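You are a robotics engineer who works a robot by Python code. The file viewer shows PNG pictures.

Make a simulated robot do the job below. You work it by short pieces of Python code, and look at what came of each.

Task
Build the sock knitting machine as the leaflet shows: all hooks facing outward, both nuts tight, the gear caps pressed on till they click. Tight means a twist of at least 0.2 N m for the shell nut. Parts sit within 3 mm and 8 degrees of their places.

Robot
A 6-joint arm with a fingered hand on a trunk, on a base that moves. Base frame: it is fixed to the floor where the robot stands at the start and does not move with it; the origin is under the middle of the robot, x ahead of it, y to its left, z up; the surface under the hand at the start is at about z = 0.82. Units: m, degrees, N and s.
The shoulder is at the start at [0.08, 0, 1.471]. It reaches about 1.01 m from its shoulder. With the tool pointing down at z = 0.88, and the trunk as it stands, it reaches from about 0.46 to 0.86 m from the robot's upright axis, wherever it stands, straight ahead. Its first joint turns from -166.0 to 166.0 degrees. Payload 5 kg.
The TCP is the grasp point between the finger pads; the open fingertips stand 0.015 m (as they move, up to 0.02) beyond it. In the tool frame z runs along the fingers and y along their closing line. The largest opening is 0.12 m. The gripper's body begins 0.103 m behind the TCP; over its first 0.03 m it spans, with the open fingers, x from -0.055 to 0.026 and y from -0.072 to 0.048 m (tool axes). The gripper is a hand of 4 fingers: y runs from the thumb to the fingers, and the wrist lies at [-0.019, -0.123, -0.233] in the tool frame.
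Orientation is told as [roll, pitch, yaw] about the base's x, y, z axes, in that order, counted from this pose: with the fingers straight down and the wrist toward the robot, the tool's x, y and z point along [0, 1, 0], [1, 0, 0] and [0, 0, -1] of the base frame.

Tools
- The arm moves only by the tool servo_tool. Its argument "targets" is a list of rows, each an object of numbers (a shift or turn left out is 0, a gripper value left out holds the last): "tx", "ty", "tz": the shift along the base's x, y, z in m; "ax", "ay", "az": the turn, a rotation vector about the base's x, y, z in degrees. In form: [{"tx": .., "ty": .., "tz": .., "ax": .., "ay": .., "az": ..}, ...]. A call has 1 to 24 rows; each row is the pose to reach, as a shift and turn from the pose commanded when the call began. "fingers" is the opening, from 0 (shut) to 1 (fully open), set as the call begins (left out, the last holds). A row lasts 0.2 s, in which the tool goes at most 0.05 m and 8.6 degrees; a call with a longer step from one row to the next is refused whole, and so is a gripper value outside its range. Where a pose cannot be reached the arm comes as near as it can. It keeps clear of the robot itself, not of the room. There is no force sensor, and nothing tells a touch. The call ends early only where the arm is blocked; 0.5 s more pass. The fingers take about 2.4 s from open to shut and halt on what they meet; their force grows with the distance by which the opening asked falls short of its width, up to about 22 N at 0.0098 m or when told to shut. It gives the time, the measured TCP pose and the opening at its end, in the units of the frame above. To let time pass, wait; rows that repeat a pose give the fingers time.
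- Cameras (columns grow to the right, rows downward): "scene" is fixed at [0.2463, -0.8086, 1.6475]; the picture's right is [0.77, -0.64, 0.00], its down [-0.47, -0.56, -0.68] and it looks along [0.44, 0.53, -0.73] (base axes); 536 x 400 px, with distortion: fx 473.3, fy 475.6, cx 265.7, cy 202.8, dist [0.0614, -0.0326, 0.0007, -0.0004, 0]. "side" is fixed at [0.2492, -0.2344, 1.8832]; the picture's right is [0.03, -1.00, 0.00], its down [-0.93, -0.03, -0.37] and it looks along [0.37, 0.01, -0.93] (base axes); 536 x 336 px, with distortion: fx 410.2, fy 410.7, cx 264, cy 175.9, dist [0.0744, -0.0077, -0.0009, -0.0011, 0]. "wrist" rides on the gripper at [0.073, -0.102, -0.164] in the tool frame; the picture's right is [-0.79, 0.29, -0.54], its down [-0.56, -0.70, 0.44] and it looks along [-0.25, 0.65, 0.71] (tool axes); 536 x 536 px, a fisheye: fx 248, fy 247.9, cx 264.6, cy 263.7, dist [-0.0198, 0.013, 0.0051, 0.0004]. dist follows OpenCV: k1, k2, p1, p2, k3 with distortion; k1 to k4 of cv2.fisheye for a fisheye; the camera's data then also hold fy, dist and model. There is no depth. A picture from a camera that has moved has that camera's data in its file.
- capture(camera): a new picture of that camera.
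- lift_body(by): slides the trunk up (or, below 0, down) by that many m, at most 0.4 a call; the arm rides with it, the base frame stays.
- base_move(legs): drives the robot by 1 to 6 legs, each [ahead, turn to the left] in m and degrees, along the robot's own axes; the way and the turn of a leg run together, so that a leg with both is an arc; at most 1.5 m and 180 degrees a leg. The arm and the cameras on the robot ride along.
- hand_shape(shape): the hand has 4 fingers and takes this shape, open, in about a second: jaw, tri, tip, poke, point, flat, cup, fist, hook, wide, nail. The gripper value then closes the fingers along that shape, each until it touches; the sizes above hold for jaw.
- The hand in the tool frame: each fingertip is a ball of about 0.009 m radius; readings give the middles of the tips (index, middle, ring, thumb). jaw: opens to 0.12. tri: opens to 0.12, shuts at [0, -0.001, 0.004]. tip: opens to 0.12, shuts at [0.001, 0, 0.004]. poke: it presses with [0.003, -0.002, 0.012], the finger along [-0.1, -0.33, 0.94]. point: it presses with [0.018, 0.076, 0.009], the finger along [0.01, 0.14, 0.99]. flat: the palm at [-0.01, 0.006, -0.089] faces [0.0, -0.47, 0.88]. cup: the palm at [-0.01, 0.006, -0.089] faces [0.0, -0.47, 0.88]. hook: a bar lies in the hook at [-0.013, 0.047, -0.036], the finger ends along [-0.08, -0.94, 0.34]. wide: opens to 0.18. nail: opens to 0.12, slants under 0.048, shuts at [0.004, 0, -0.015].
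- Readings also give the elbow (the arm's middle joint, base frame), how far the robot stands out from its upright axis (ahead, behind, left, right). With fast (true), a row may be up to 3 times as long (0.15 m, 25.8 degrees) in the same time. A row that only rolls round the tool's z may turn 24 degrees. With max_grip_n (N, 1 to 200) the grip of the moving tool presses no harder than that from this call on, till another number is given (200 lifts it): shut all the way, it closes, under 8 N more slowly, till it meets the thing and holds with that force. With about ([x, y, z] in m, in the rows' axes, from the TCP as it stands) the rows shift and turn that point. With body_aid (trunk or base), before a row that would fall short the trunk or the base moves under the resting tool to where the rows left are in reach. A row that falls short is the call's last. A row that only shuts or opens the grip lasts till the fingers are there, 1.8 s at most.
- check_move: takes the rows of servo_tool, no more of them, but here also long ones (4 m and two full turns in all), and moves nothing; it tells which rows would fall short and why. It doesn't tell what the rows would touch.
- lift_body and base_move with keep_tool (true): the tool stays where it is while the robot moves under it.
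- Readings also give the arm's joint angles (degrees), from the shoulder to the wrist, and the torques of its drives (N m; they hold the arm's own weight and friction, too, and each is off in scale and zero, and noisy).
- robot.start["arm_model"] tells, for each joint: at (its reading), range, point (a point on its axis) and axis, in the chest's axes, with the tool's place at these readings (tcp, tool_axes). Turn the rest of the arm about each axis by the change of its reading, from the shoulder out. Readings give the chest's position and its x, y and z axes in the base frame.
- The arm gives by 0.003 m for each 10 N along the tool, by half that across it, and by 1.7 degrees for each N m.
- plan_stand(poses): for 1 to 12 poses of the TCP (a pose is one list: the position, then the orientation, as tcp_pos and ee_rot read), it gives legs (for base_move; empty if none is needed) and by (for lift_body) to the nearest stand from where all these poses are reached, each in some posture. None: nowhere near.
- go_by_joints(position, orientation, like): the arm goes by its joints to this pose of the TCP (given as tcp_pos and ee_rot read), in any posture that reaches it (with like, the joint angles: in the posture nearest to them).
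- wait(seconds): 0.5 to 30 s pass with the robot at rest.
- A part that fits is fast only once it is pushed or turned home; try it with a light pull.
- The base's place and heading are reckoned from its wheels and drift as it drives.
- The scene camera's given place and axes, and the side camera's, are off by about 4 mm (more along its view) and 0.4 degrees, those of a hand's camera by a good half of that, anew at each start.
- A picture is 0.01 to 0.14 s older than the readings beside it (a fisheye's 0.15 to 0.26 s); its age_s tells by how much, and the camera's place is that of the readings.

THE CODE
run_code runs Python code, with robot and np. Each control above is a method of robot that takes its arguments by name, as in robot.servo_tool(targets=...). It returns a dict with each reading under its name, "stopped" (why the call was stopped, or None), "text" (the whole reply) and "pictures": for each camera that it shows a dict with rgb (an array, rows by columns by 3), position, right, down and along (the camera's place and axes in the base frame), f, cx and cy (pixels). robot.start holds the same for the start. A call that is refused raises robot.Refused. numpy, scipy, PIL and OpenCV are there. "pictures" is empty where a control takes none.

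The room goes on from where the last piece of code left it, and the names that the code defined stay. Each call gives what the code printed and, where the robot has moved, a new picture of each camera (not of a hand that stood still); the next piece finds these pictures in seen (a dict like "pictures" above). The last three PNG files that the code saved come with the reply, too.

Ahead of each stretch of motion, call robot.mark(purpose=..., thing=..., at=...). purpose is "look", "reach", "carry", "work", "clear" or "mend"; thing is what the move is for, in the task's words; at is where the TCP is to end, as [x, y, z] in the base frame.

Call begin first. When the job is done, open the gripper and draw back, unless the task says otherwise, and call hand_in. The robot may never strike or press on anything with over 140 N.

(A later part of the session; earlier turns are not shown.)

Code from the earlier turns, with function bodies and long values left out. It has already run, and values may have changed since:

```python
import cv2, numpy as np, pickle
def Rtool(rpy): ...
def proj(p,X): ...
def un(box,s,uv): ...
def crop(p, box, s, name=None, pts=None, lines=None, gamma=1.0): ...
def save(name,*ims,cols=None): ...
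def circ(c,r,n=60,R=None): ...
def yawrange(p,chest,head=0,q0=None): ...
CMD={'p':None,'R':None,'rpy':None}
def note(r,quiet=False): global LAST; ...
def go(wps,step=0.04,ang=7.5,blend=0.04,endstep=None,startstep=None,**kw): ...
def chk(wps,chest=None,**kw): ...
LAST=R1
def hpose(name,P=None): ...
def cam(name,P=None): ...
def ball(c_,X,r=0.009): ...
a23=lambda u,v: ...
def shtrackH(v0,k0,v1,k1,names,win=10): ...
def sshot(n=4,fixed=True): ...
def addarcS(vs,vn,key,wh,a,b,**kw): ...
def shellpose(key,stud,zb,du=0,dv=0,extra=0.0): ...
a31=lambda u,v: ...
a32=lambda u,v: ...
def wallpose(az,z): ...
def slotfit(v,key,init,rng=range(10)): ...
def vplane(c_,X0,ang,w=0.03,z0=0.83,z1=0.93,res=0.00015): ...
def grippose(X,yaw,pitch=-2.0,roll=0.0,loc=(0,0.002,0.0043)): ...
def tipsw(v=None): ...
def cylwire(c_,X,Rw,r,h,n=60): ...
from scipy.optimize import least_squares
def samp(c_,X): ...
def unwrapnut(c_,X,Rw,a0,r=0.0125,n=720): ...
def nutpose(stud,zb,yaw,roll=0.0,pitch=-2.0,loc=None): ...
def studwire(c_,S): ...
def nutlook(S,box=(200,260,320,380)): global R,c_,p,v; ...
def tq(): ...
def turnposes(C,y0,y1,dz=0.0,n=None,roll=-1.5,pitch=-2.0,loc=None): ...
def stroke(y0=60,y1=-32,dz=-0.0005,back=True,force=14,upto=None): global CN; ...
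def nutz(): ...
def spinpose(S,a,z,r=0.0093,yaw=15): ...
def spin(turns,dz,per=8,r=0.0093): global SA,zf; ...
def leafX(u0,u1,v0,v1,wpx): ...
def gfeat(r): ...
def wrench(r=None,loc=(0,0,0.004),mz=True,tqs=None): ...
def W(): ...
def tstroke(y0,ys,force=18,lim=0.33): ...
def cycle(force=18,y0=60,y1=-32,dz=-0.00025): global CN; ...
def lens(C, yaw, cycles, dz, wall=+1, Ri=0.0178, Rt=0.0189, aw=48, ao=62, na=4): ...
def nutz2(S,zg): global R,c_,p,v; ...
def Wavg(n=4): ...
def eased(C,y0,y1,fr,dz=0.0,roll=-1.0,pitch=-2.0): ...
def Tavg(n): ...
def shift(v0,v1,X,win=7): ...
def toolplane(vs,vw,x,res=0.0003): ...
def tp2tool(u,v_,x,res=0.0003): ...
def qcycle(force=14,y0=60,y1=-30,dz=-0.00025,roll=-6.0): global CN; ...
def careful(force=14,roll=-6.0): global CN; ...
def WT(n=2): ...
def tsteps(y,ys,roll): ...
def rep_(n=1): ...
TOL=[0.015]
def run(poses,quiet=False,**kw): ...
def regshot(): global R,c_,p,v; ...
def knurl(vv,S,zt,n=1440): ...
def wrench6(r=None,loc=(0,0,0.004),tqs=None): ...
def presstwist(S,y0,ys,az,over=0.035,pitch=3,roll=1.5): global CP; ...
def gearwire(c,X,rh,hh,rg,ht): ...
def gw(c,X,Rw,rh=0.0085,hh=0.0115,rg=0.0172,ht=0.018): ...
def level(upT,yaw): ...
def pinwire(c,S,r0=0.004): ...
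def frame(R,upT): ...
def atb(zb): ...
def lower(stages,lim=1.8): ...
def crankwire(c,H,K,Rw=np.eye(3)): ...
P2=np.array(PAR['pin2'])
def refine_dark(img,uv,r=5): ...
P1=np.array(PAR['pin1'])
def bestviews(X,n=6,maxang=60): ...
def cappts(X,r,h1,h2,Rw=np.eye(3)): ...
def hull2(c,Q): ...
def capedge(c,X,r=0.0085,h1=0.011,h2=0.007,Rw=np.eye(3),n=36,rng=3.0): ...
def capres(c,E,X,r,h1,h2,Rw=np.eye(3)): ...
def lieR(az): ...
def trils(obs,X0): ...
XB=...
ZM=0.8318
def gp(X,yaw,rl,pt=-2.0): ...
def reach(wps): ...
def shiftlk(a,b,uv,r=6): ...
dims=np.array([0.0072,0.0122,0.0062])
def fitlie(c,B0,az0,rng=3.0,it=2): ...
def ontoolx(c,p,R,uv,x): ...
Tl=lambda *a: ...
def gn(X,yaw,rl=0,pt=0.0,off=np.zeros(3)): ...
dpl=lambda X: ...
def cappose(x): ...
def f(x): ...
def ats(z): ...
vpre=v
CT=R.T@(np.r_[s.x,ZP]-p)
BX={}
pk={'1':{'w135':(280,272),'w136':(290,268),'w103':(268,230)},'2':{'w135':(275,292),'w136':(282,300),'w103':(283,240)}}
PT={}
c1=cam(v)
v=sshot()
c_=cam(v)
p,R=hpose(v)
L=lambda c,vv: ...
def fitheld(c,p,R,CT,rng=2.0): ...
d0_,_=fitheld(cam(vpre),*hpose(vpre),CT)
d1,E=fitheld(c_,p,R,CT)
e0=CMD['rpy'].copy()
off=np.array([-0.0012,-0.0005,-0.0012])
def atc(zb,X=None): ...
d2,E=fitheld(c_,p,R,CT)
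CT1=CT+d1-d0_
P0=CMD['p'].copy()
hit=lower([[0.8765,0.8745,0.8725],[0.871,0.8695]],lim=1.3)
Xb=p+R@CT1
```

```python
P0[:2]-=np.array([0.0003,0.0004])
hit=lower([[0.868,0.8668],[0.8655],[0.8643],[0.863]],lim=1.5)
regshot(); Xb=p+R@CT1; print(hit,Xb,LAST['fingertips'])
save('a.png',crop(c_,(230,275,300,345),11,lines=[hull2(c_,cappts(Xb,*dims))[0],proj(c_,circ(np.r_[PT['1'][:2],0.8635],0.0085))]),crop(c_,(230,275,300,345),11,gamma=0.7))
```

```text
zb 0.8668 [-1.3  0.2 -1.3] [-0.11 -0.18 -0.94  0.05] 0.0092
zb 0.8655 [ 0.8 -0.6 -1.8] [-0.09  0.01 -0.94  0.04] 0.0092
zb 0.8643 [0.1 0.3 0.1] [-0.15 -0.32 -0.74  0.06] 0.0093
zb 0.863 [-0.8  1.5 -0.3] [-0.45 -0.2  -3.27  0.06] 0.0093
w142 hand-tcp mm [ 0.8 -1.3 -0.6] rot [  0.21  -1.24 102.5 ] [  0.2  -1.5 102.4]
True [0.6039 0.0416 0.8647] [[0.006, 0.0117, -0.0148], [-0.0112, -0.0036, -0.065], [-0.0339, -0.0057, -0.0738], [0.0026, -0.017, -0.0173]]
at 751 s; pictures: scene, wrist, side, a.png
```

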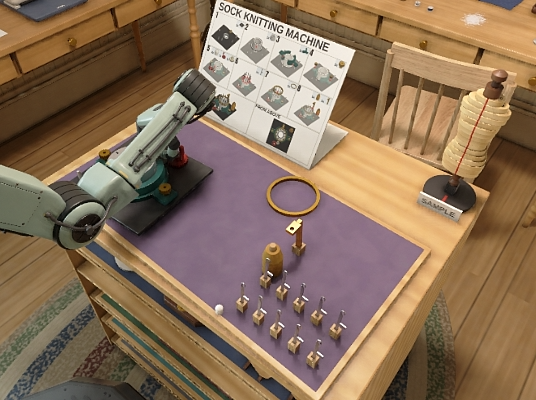

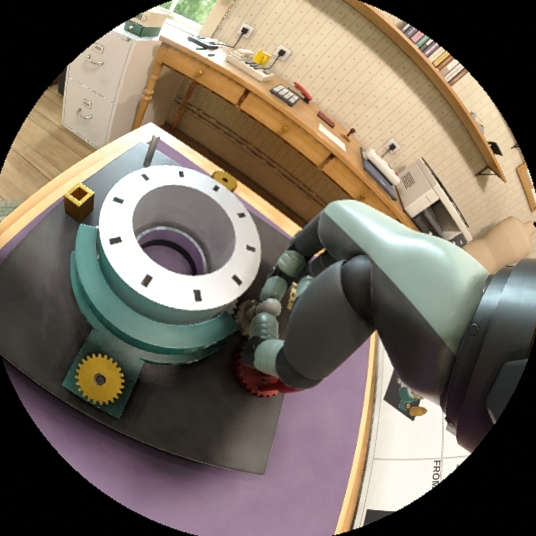

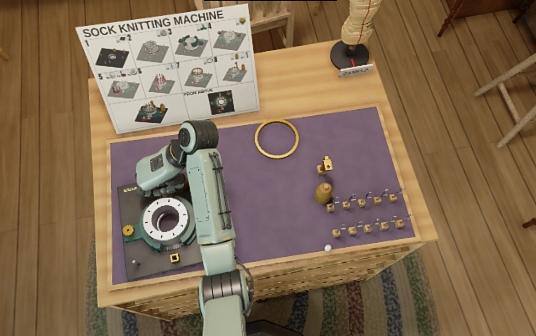

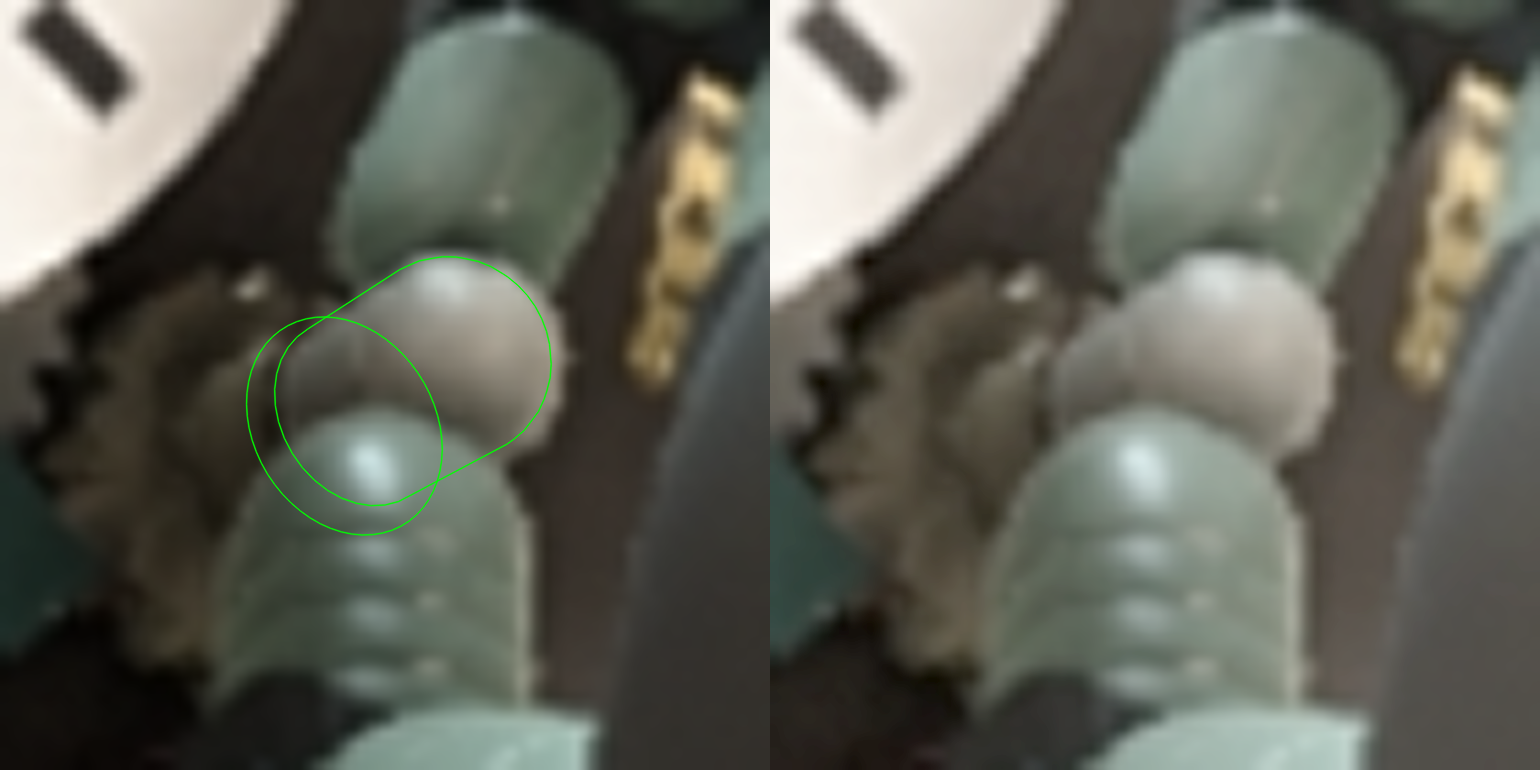

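```python
robot.mark(purpose='work',thing='gear cap',at=[float(CMD['p'][0]),float(CMD['p'][1]),0.875])
run([atb(0.8645)],fingers=0.19)
go([atb(0.888)],step=0.012,startstep=0.005)
regshot(); vref=v; X1=np.r_[0.6041,0.0412,0.8665]
E=capedge(c_,X1,*dims)
save('a.png',crop(c_,(225,285,285,345),12,pts=E,lines=[hull2(c_,cappts(X1,*dims))[0],proj(c_,circ(np.r_[X1[:2],0.8635],0.0085))]),crop(c_,(225,285,285,345),12,gamma=0.7))
print(p,p-CMD['p'],LAST['fingertips'])
```

```text
t 751.3 stop None tcp [0.6063, 0.0446, 0.8594] [0.2, -1.5, 102.4] err mm [-0.8  1.4 -1.3] w 0.0107 q [0.5, 27.4, 0.0, 83.6, 40.5, -106.6, -76.6] tq [0.15, 23.23, -0.1, 8.47, 0.98, 0.26, 0.0] chest z 1.3469
  TEXT: ["joints allow a turn about the tool's z of: [160.0, -20.0]"]
t 752.5 stop None tcp [0.6073, 0.0445, 0.8831] [0.1, -1.5, 102.3] err mm [ 0.2  1.3 -1.1] w 0.0231 q [0.5, 28.3, 0.0, 86.2, 41.2, -109.2, -74.2] tq [0.1, 24.84, -0.25, 9.11, 1.03, 0.18, 0.08] chest z 1.3469
  TEXT: ["joints allow a turn about the tool's z of: [160.0, -10.0]"]
w143 hand-tcp mm [-1.9 -2.3 -0.2] rot [  0.18  -1.32 102.48] [  0.2  -1.5 102.4]
[0.607  0.0436 0.8829] [-0.0001  0.0004 -0.0013] [[0.0041, 0.0209, -0.0151], [-0.0116, -0.004, -0.0548], [-0.0322, -0.0079, -0.0657], [0.0032, -0.0217, -0.0173]]
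at 753 s; pictures: scene, wrist, side, a.png
```

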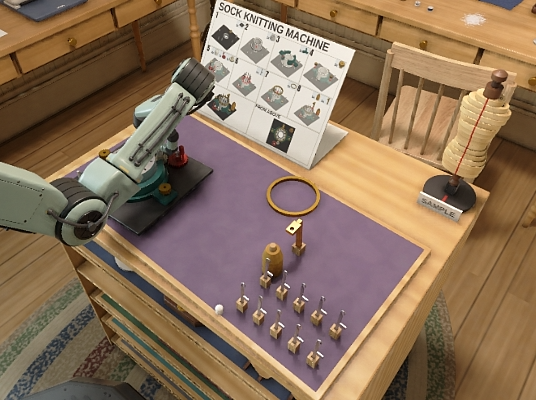

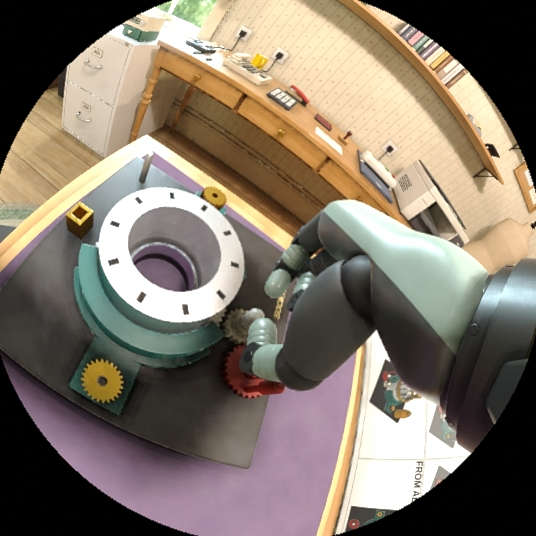

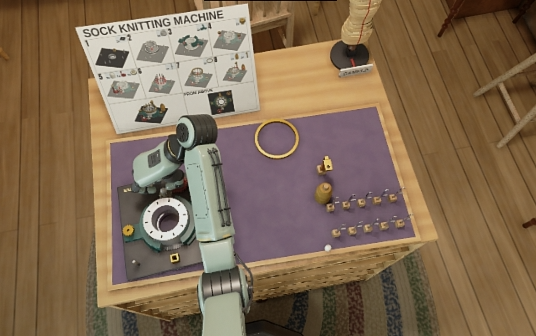

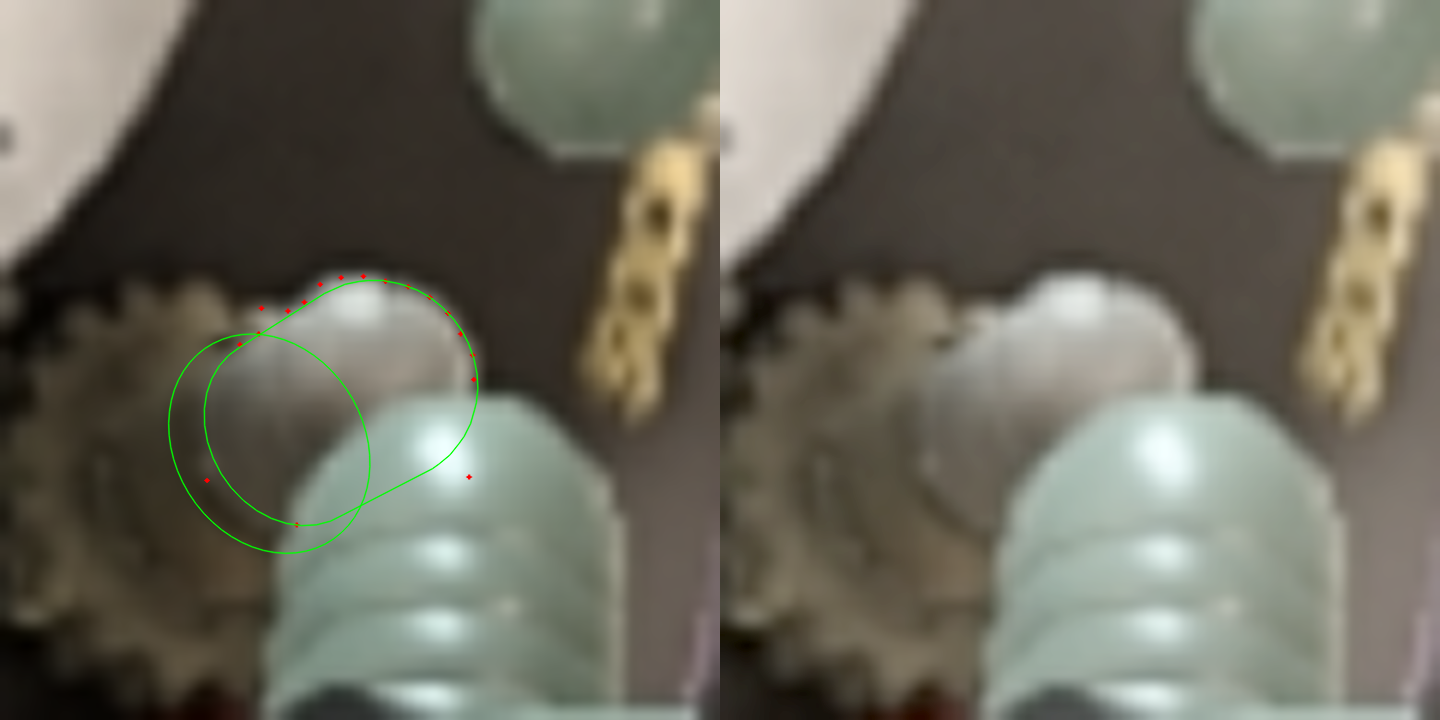

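```python
TOL[0]=0.03
g0=grippose(np.r_[X1[:2],0.899],103,pitch=-1.5,loc=(0.004,-0.0003,-0.016)); Pp0=g0[0]-(p-CMD['p'])*np.array([1,1,0]); Pp0[2]=CMD['p'][2]
run([(Pp0,e0)],fingers=0.0,max_grip_n=10); w00=W(); print(w00,LAST['fingertips'])
log=[]
for dz in [0.003,0.006,0.009,0.012,0.015,0.018]:
    run([(Pp0-[0,0,dz],e0)],quiet=True); w=W(); f_=LAST['fingertips']; log.append((dz,LAST['tcp_pos'][2],w[2]))
    print(dz,LAST['tcp_pos'],w,LAST['grip_width'],f_[0],f_[3])
    if w[2]<-24 or np.hypot(w[0],w[1])>7: break
regshot(); print(p)
save('a.png',crop(c_,(225,275,295,345),11,lines=[hull2(c_,cappts(X1,*dims))[0],proj(c_,circ(np.r_[X1[:2],0.8635],0.0085))]),crop(c_,(225,275,295,345),11,gamma=0.7))
```

```text
t 753.7 stop None tcp [0.607, 0.0425, 0.8833] [0.2, -1.5, 102.4] err mm [-0.9  0.1 -0.9] w 0.0157 q [0.6, 28.4, 0.0, 86.0, 41.2, -109.2, -74.3] tq [0.27, 24.35, -0.34, 9.21, 1.03, 0.2, 0.09] chest z 1.3469
  TEXT: ["joints allow a turn about the tool's z of: [160.0, -10.0]"]
[-0.35  0.03 -0.23 -0.02] [[0.0051, 0.0144, -0.0147], [-0.0116, -0.004, -0.0548], [-0.0322, -0.0079, -0.0657], [0.0033, -0.0168, -0.0174]]
0.003 [0.6075, 0.0433, 0.8798] [-0.22 -0.1  -0.29 -0.04] 0.0 [0.0058, 0.0058, -0.0137] [0.0031, -0.0106, -0.0159]
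0.006 [0.608, 0.0438, 0.8775] [ 0.01  0.43 -3.47  0.01] 0.0 [0.005, 0.0041, -0.0142] [0.0028, -0.0088, -0.0167]
0.009 [0.6078, 0.0437, 0.877] [-1.58 -0.65 -7.76  0.03] 0.0 [0.006, 0.0052, -0.0158] [0.0028, -0.0088, -0.0167]
0.012 [0.6077, 0.0431, 0.878] [ -0.73   0.9  -13.12   0.1 ] 0.0 [0.006, 0.0052, -0.0158] [0.0021, -0.0094, -0.0174]
0.015 [0.6076, 0.0431, 0.8775] [ -2.28  -0.4  -16.43   0.17] 0.0 [0.006, 0.0052, -0.0158] [0.0021, -0.0094, -0.0174]
0.018 [0.6081, 0.0426, 0.8762] [ -0.74   2.23 -22.28   0.17] 0.0 [0.0058, 0.005, -0.0159] [0.0021, -0.0094, -0.0174]
w144 hand-tcp mm [-0.7 -1.1 -0.9] rot [ -0.23  -1.4  102.49] [ -0.1  -1.6 102.4]
[0.608  0.0433 0.8765]
at 758 s; pictures: scene, wrist, side, a.png
```

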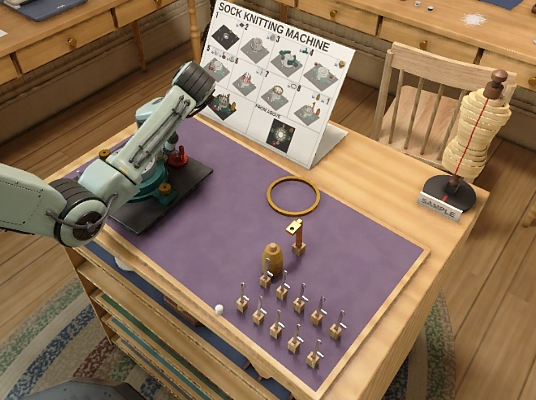

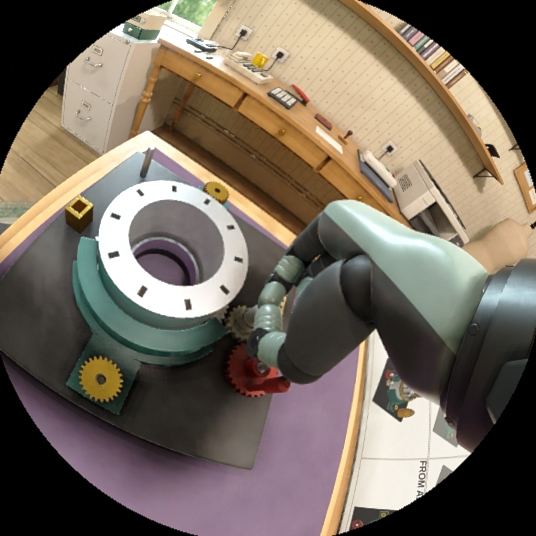

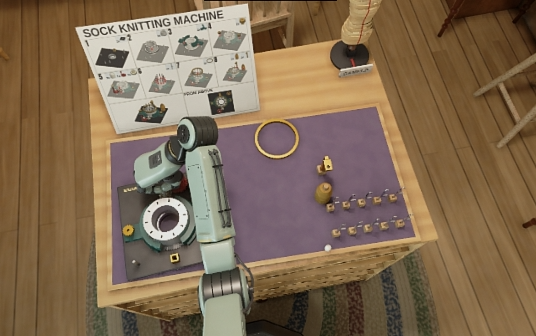

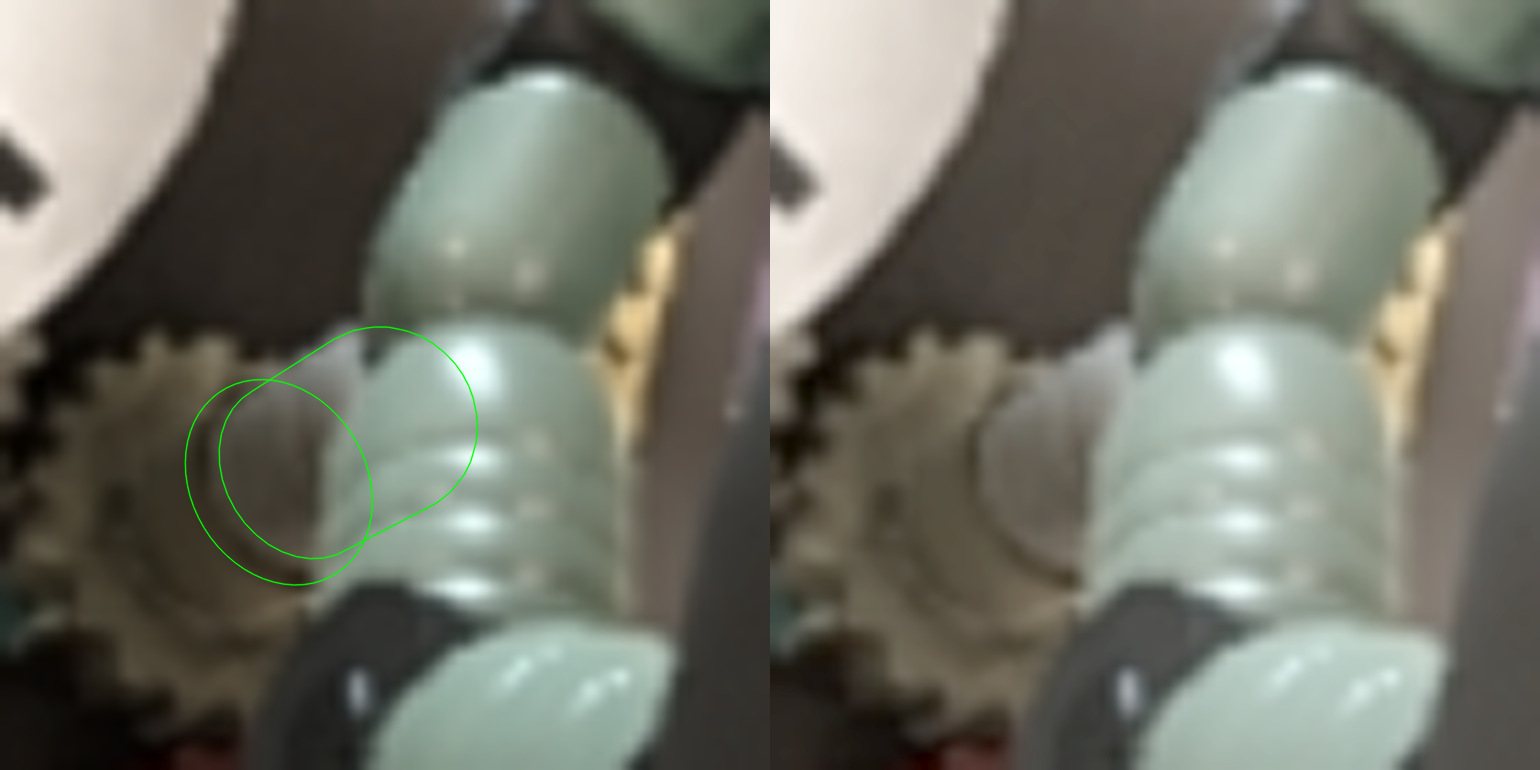

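```python
for dz in [0.021,0.024]:
    run([(Pp0-[0,0,dz],e0)],quiet=True); w=W(); print(dz,LAST['tcp_pos'],w)
regshot(); print(p); im1=crop(c_,(225,285,285,345),12,lines=[hull2(c_,cappts(X1,*dims))[0]],gamma=0.7)
run([(Pp0-[0,0,dz],e0) for dz in (0.014,0.006,0.001)],quiet=True)
run([(Pp0-[0,0,0.001],e0)],fingers=0.19,max_grip_n=5)
regshot(); print(p)
save('a.png',im1,crop(c_,(225,285,285,345),12,lines=[hull2(c_,cappts(X1,*dims))[0]],gamma=0.7),crop(cam(vref),(225,285,285,345),12,lines=[hull2(cam(vref),cappts(X1,*dims))[0]],gamma=0.7),cols=3)
```

```text
0.021 [0.6066, 0.0425, 0.8756] [  0.13   3.35 -28.01   0.19]
0.024 [0.6068, 0.0423, 0.8754] [  1.58   3.04 -30.83   0.21]
w145 hand-tcp mm [ 0.5 -0.  -0.1] rot [ -0.39  -1.53 102.5 ] [ -0.3  -1.6 102.5]
[0.6083 0.0433 0.8757]
t 761.1 stop None tcp [0.6079, 0.0422, 0.8825] [0.2, -1.5, 102.4] err mm [-0.  -0.2 -0.7] w 0.0229 q [0.6, 28.5, 0.0, 85.8, 41.2, -109.2, -74.4] tq [0.34, 24.0, -0.19, 9.17, 1.03, 0.22, 0.06] chest z 1.3478
  TEXT: ["joints allow a turn about the tool's z of: [160.0, -10.0]"]
w146 hand-tcp mm [-0.7 -0.3 -0.9] rot [  0.2   -1.24 102.48] [  0.2  -1.5 102.4]
[0.6086 0.0426 0.8825]
at 762 s; pictures: scene, wrist, side
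```

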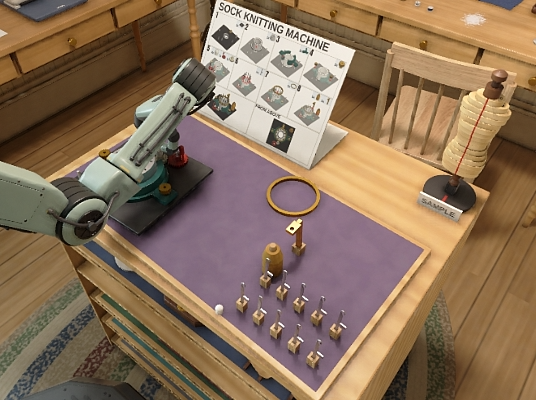

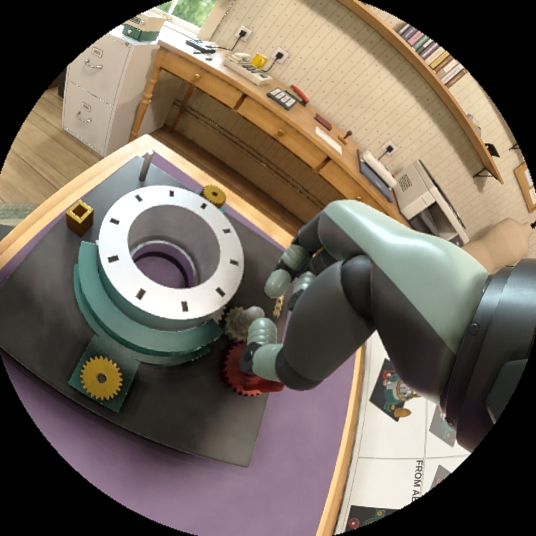

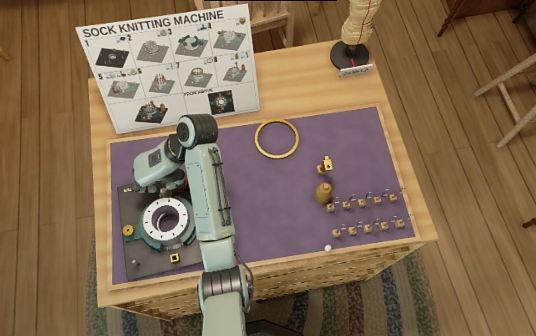

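```python
vaft=v
Pg=Pp0.copy(); Pg[2]=CMD['p'][2]-(p[2]-0.8607)
go([(Pg,e0)],step=0.010,endstep=0.004)
run([(Pg,e0)],fingers=0.0,max_grip_n=4); note(robot.wait(seconds=1.0),quiet=True)
regshot(); va=v; ca=c_; wa=W(); print(p,wa,LAST['grip_width'])
run([(Pg+[0,0,z],e0) for z in (0.002,0.0035)],quiet=True); wb=W()
regshot(); print(p,wb,W(),LAST['grip_width'])
X1=np.r_[0.6041,0.0412,0.8655]
L=lambda c:[hull2(c,cappts(X1,*dims))[0]]
save('b.png',crop(cam(vref),(225,285,285,345),10,lines=L(cam(vref)),gamma=0.7),crop(cam(vaft),(225,285,285,345),10,lines=L(cam(vaft)),gamma=0.7),crop(ca,(235,280,295,340),10,lines=L(ca),gamma=0.7),crop(c_,(235,280,295,340),10,lines=L(c_),gamma=0.7),cols=2)
```

```text
t 762.7 stop None tcp [0.6086, 0.043, 0.8591] [0.3, -1.5, 102.4] err mm [ 0.7  0.6 -2.3] w 0.0232 q [0.6, 27.5, 0.0, 83.5, 40.5, -106.7, -76.6] tq [0.06, 24.05, -0.13, 9.54, 1.0, 0.23, 0.06] chest z 1.3478
  TEXT: ["joints allow a turn about the tool's z of: [160.0, -20.0]"]
t 764.4 stop None tcp [0.6085, 0.0435, 0.8593] [0.1, -1.4, 102.3] err mm [ 0.6  1.1 -2.1] w 0.0101 q [0.5, 27.5, 0.0, 83.6, 40.4, -106.7, -76.6] tq [1.34, 24.6, -0.27, 9.71, 0.8, 0.09, 0.01] chest z 1.3478
  TEXT: ["joints allow a turn about the tool's z of: [160.0, -20.0]"]
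w147 hand-tcp mm [-2.  -0.8 -0.4] rot [  0.18  -1.25 102.46] [  0.1  -1.4 102.3]
[0.6081 0.0434 0.8605] [ 0.28 -1.98  0.97 -0.01] 0.01
w148 hand-tcp mm [-1.  -1.6  1. ] rot [  0.09  -1.27 102.58] [  0.1  -1.4 102.3]
[0.6081 0.0432 0.8624] [ 0.25 -1.84  3.37  0.04] [ 0.45 -1.6   2.94  0.03] 0.0095
at 767 s; pictures: scene, wrist, side, b.png
```

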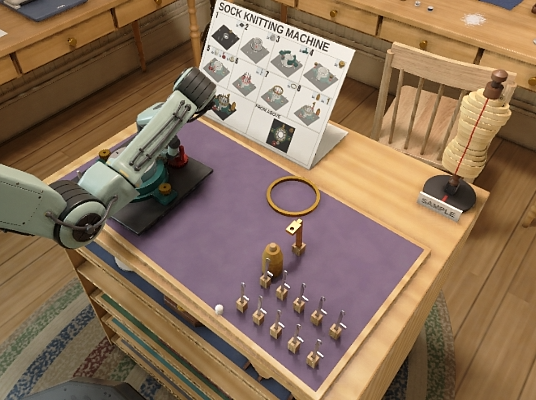

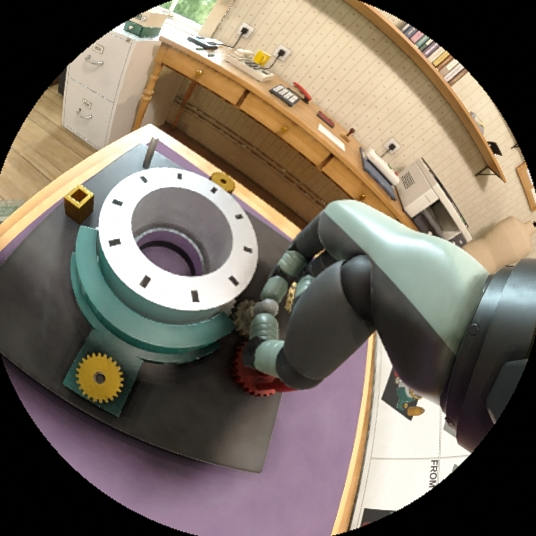

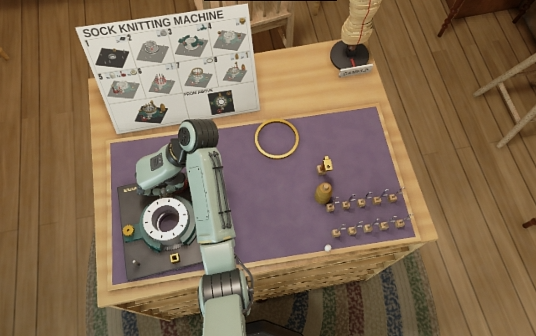

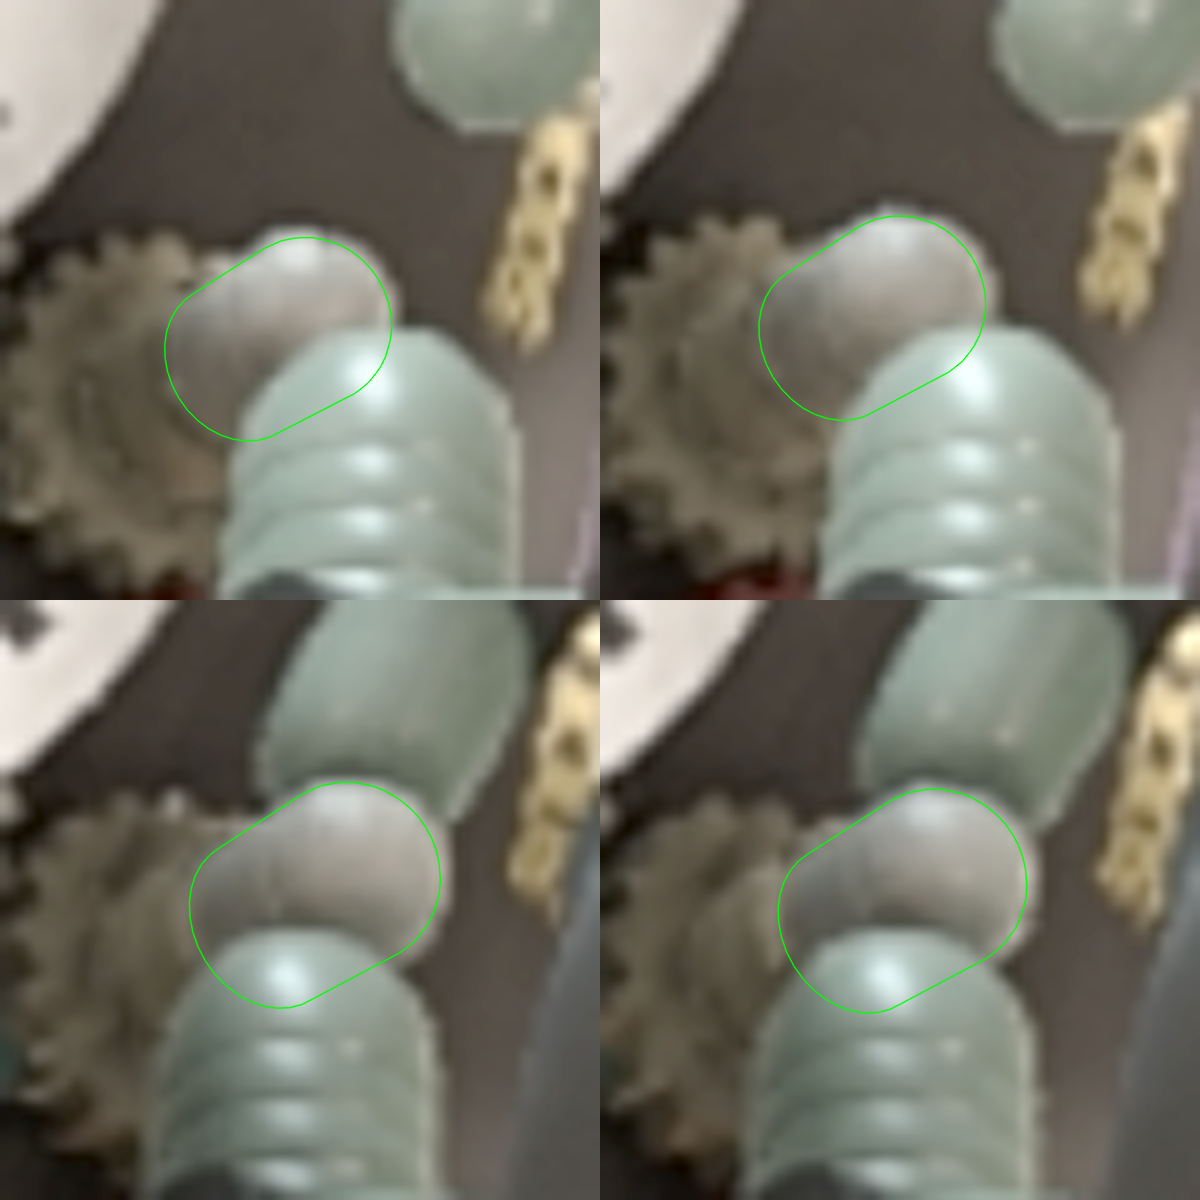

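```python
run([(Pg+[-0.0002,0.0013,0.004],e0)],quiet=True); wb=W()
regshot(); print(p,wb,W(),LAST['grip_width'])
save('b.png',crop(c_,(235,280,295,340),10,lines=L(c_),gamma=0.7))
```

```text
w149 hand-tcp mm [ 1.4 -1.5 -0.7] rot [  0.1   -1.31 102.43] [  0.2  -1.4 102.5]
[0.6077 0.0441 0.8636] [-0.4  -0.66  2.66 -0.  ] [-0.53 -0.82  2.43  0.  ] 0.0082
at 768 s; pictures: scene, wrist, side, b.png
```

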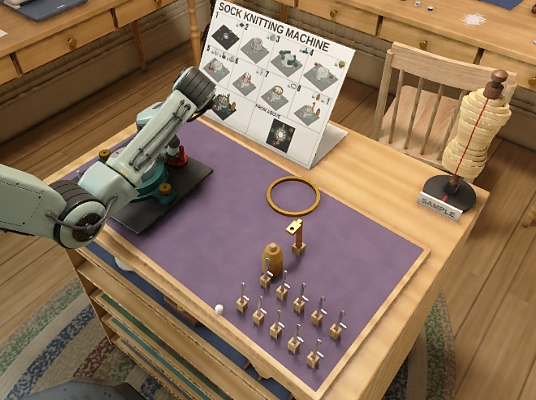

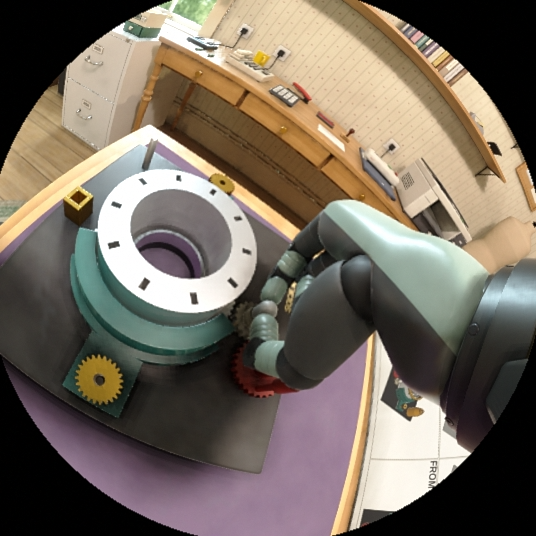

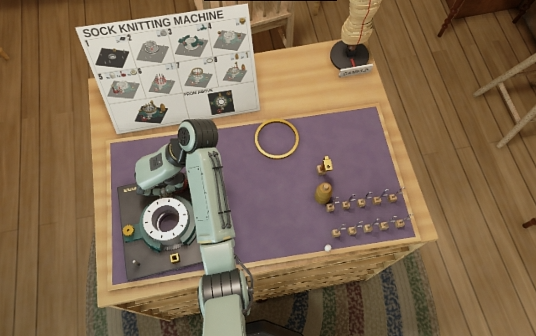

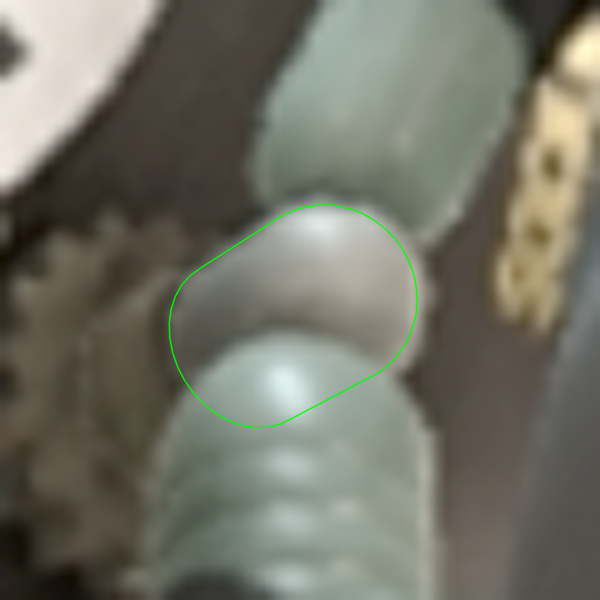

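```python
ch=np.array(LAST['chest position']); print(ch,LAST['trunk travel left (down, up)'])
print([ (j['range']) for j in robot.start['arm_model']['joints']] if 'joints' in robot.start['arm_model'] else robot.start['arm_model'])
for cz in (1.45,1.50,1.555):
    c3=np.r_[ch[:2],cz]
    print(cz,'capB',yawrange(np.r_[XB[:2],0.848],c3,12.6),yawrange(np.r_[XB[:2],0.95],c3,12.6),'pin2',yawrange(np.r_[P2[:2],0.88],c3,12.6))
```

```text
[ 0.0362 -0.2113  1.3478] [-0.625, 0.215]
{'at': [17.91, 16.16, 0.0, 122.82, 10.94, -103.1, -11.93], 'range': [[-164.0, 164.0], [-66.0, 124.0], [0.0, 0.0], [2.0, 147.0], [-164.0, 164.0], [-115.0, 115.0], [-172.0, 172.0]], 'point': [[0.0799, 0.0001, 0.1051], [0.0799, 0.0001, 0.0001], [0.1122, -0.0104, -0.1172], [0.2231, -0.0462, -0.3802], [0.3188, -0.0772, -0.3235], [0.4631, -0.1238, -0.1491], [0.5053, -0.1238, -0.205]], 'axis': [[0.0001, 0.0, -1.0], [-0.3075, -0.9515, 0.0], [0.0, 0.0, 0.0], [-0.3075, -0.9515, 0.0], [0.6244, -0.2018, 0.7546], [-0.1656, -0.9783, -0.1246], [0.6019, -0.0002, -0.7986]], 'slides': [False, False, False, False, False, False, False], 'tcp': [0.5861, -0.1044, -0.3821], 'tool_axes': [[0.0005, 1.0, 0.0001], [1.0, -0.0005, 0.0001], [0.0001, 0.0001, -1.0]]}
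1.45 capB [(-22, -127), (-22, 73)] [(-22, -102), (-22, 48)] pin2 [(20, -135), (20, 160)]
1.5 capB [(-22, -142), (-22, 98)] [(-22, -112), (-22, 58)] pin2 [(20, -115), (20, 140)]
1.555 capB [(-22, -192), (-22, 143)] [(-22, -127), (-22, 78)] pin2 [(20, -90), (20, 115)]
at 768 s; pictures: none, as the robot has not moved
```

```python
TOL[0]=0.015
robot.mark(purpose='clear',thing='gear cap',at=[float(CMD['p'][0]),float(CMD['p'][1]),1.068])
run([(CMD['p']-[0,0,0.002],e0)],fingers=0.2)
z0=LAST['chest position'][2]; note(robot.lift_body(by=0.205)); print(LAST['chest position'],LAST['tcp_pos'])
CMD['p'][2]+=LAST['chest position'][2]-z0
note(robot.hand_shape(shape='tip'))
XB=np.r_[XB[:2],ZM]; TLOC=np.array([0.001,-0.0003,0.004])
GB=grippose(XB+[0,0,0.0115],-88,pitch=-1.5,loc=TLOC)
wp=[(np.r_[0.53,-0.25,0.985],np.array([0,-1.5,-25])),(np.r_[GB[0][0]-0.004,GB[0][1],0.945],np.array([0,-1.5,-86])),(GB[0]+[0,0,0.03],GB[1])]
print(chk(wp+[GB]),reach(wp+[GB]))
```

```text
t 768.8 stop None tcp [0.6077, 0.0446, 0.8623] [0.2, -1.4, 102.5] err mm [-0.   0.9 -1.1] w 0.01 q [0.4, 27.6, 0.0, 83.8, 40.5, -106.8, -76.3] tq [0.37, 23.73, -0.16, 9.4, 1.04, 0.19, 0.05] chest z 1.3478
  TEXT: ["joints allow a turn about the tool's z of: [160.0, -20.0]"]
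t 771.9 stop None tcp [0.6079, 0.0438, 1.067] [0.2, -1.4, 102.5] err mm [  0.2   0.1 203.6] w 0.025 q [0.5, 27.7, 0.0, 84.1, 40.6, -107.2, -76.0] tq [0.28, 24.73, -0.24, 9.45, 1.09, 0.11, 0.12] chest z 1.5489
[0.0376, -0.211, 1.5489] [0.6079, 0.0438, 1.067]
t 772.8 stop None tcp [0.6075, 0.0437, 1.0672] [0.2, -1.4, 102.5] err mm [-0.2  0.   2.7] w 0.109 q [0.5, 27.7, 0.0, 84.1, 40.6, -107.2, -76.0] tq [0.21, 23.91, -0.35, 9.28, 1.06, 0.18, 0.06] chest z 1.549
rows 30 max ik err 0.0 qmin [   1.  -12.    0.   86.  -38. -106.  -75.] qmax [ 24.  26.   0. 121.  40. -72.  82.] max dq 7.2
True would fall short: row 2 (row 2: joint 5 at its end (1 is at the should
at 773 s; pictures: scene, wrist, side
```

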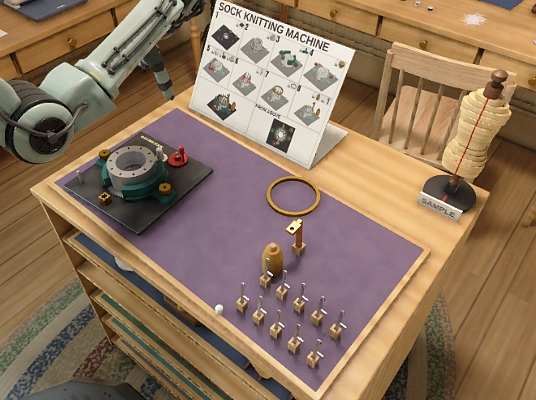

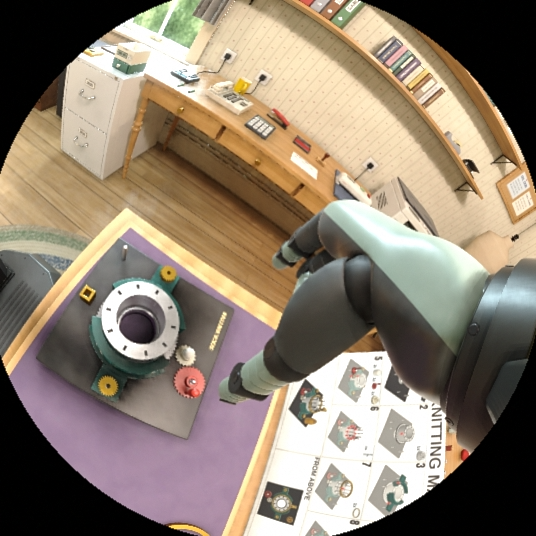

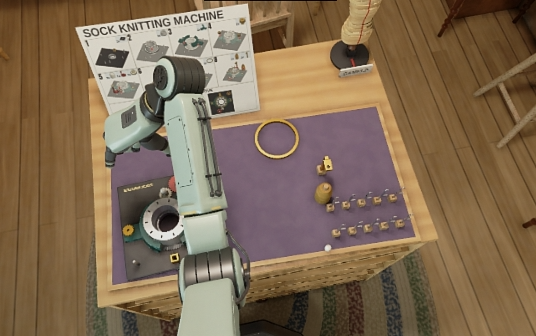

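```python
robot.mark(purpose='reach',thing='gear cap',at=[float(x) for x in GB[0]])
go(wp,fingers=0.2,max_grip_n=10,endstep=0.008,blend=0.02,ang=8)
v=sshot(); c_=cam(v); p,R=hpose(v); t=tipsw(v); print(LAST['fingertips'],p-CMD['p'],W())
E=capedge(c_,XB,*dims)
s=least_squares(lambda x:capres(c_,E,np.r_[x,ZM],dims[0]+0.0003,*dims[1:]),XB[:2],loss='soft_l1',f_scale=0.3,x_scale=1e-3); print(s.x,np.std(s.fun),t[[0,3]].mean(0))
save('a.png',crop(c_,(200,270,300,370),8,pts=E,lines=[hull2(c_,cappts(np.r_[s.x,ZM],*dims))[0]]+[ball(c_,x) for x in t[[0,3]]]))
```

```text
t 776.5 stop None tcp [0.5462, -0.188, 1.0034] [-0.1, -1.3, 0.9] err mm [0.2 1.4 2. ] w 0.0228 q [15.5, -9.0, 0.0, 121.3, 2.3, -74.0, -3.6] tq [-0.25, 9.55, -0.18, 11.07, 0.18, 1.08, 0.04] chest z 1.549
  TEXT: ["joints allow a turn about the tool's z of: [90.0, -90.0]"]
t 779.7 stop None tcp [0.4712, -0.3872, 0.8807] [0.2, -1.3, -88.4] err mm [-0.9  0.5  3.4] w 0.0228 q [23.8, -5.6, 0.0, 97.1, -37.5, -83.1, 79.2] tq [-0.15, 10.22, -0.35, 9.87, -0.85, 0.28, 0.11] chest z 1.549
  TEXT: ["joints allow a turn about the tool's z of: [60.0, -200.0]"]
w150 hand-tcp mm [ 1.  -2.  -0.7] rot [  0.23  -1.06 -88.3 ] [  0.3  -1.4 -88.3]
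[[0.0015, 0.021, 0.0054], [-0.0123, -0.0055, -0.0547], [-0.0331, -0.0073, -0.0661], [0.0003, -0.0222, 0.0032]] [-0.0006  0.0003  0.0034] [ 0.03  0.07 -0.37  0.03]
[ 0.4732 -0.3876] 0.7916022372372611 [ 0.4724 -0.3869  0.8764]
at 780 s; pictures: scene, wrist, side, a.png
```

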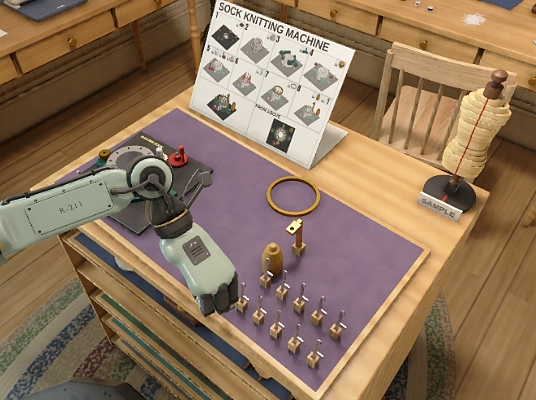

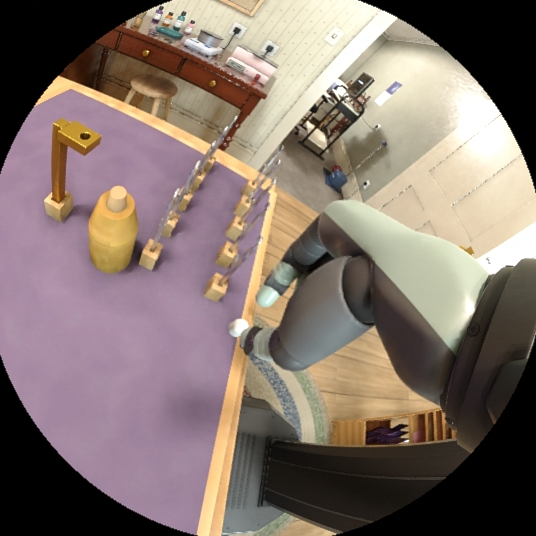

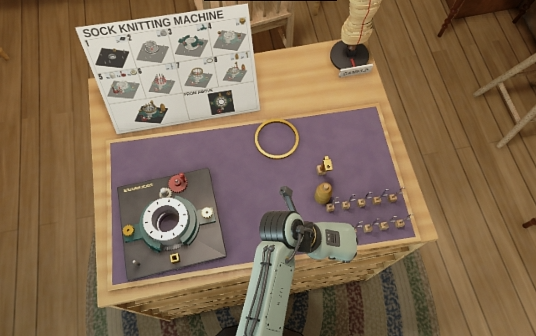

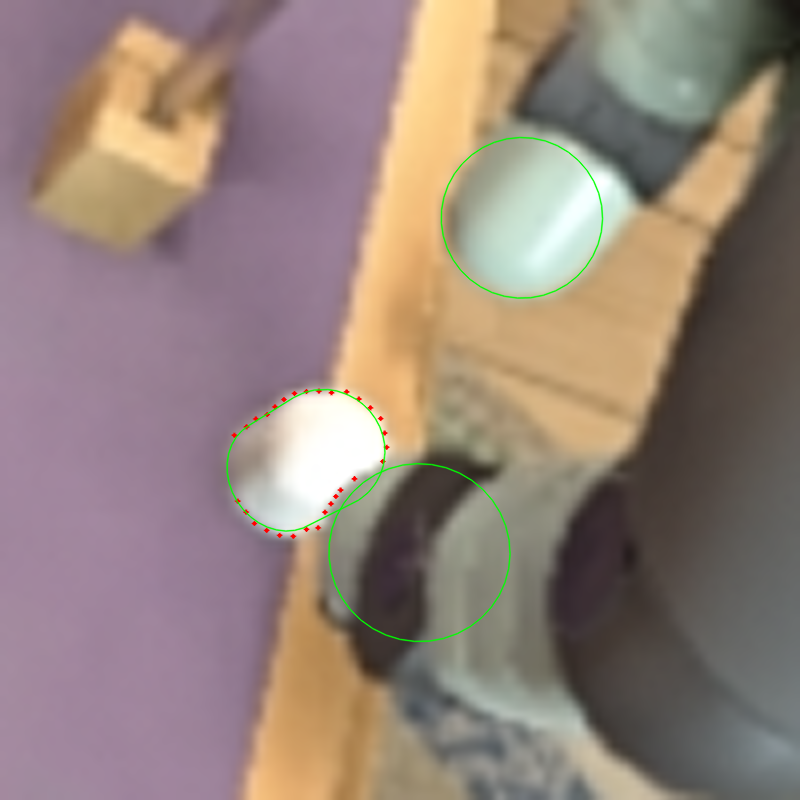

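```python
CMD['p'][2]+=0.004; XB=np.r_[s.x,ZM]; off=(p-CMD['p']).copy(); w00=W()
def gt(X,yaw,pt=-1.0,loc=(0.0016,-0.0003,0.004),off=np.zeros(3),rl=0):
    g=grippose(X,yaw,pitch=pt,roll=rl,loc=loc); return (g[0]-off,g[1])
for zs in [(0.866,0.856,0.850,0.847),(0.8448,),(0.8434,),(0.8422,),(0.841,)]:
    run([gt(np.r_[XB[:2],z],-88,off=off) for z in zs],quiet=True); w=W(); print(zs[-1],w,((np.array(LAST['tcp_pos'])-CMD['p'])*1e3).round(1),LAST['fingertips'][0],LAST['fingertips'][3])
    if zs[-1]==0.847: w00=w
    elif w[2]-w00[2]<-1.8: break
v=sshot(); c_=cam(v); p,R=hpose(v); t=tipsw(v)
E=capedge(c_,XB,*dims)
s=least_squares(lambda x:capres(c_,E,np.r_[x,ZM],dims[0]+0.0003,*dims[1:]),XB[:2],loss='soft_l1',f_scale=0.3,x_scale=1e-3); print(s.x,np.std(s.fun),t[[0,3]],'cap in tool',R.T@(np.r_[s.x,ZM+0.0115]-p))
save('a.png',crop(c_,(220,275,300,365),9,pts=E,lines=[hull2(c_,cappts(np.r_[s.x,ZM],*dims))[0]]+[ball(c_,x) for x in t[[0,3]]]))
```

```text
0.847 [ 0.3  -0.23 -0.7  -0.02] [-0.4 -0.5 -1.3] [0.0015, 0.021, 0.0054] [0.0003, -0.0222, 0.0032]
0.8448 [ 0.26 -0.16 -0.47 -0.01] [-1.3 -1.  -1.5] [0.0015, 0.021, 0.0054] [0.0003, -0.0222, 0.0032]
0.8434 [ 1.42 -1.67 -4.94 -0.02] [-1.1 -1.1 -0.3] [0.0015, 0.021, 0.0054] [0.0003, -0.0222, 0.0032]
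w151 hand-tcp mm [ 0.9 -0.3  0.7] rot [ -0.05  -0.86 -88.29] [ -0.2  -1.  -88.2]
[ 0.4731 -0.3884] 0.6347044648248978 [[ 0.4733 -0.4103  0.8427]
 [ 0.4708 -0.3671  0.8442]] cap in tool [ 0.0019 -0.0009  0.0044]
at 783 s; pictures: scene, wrist, side, a.png
```

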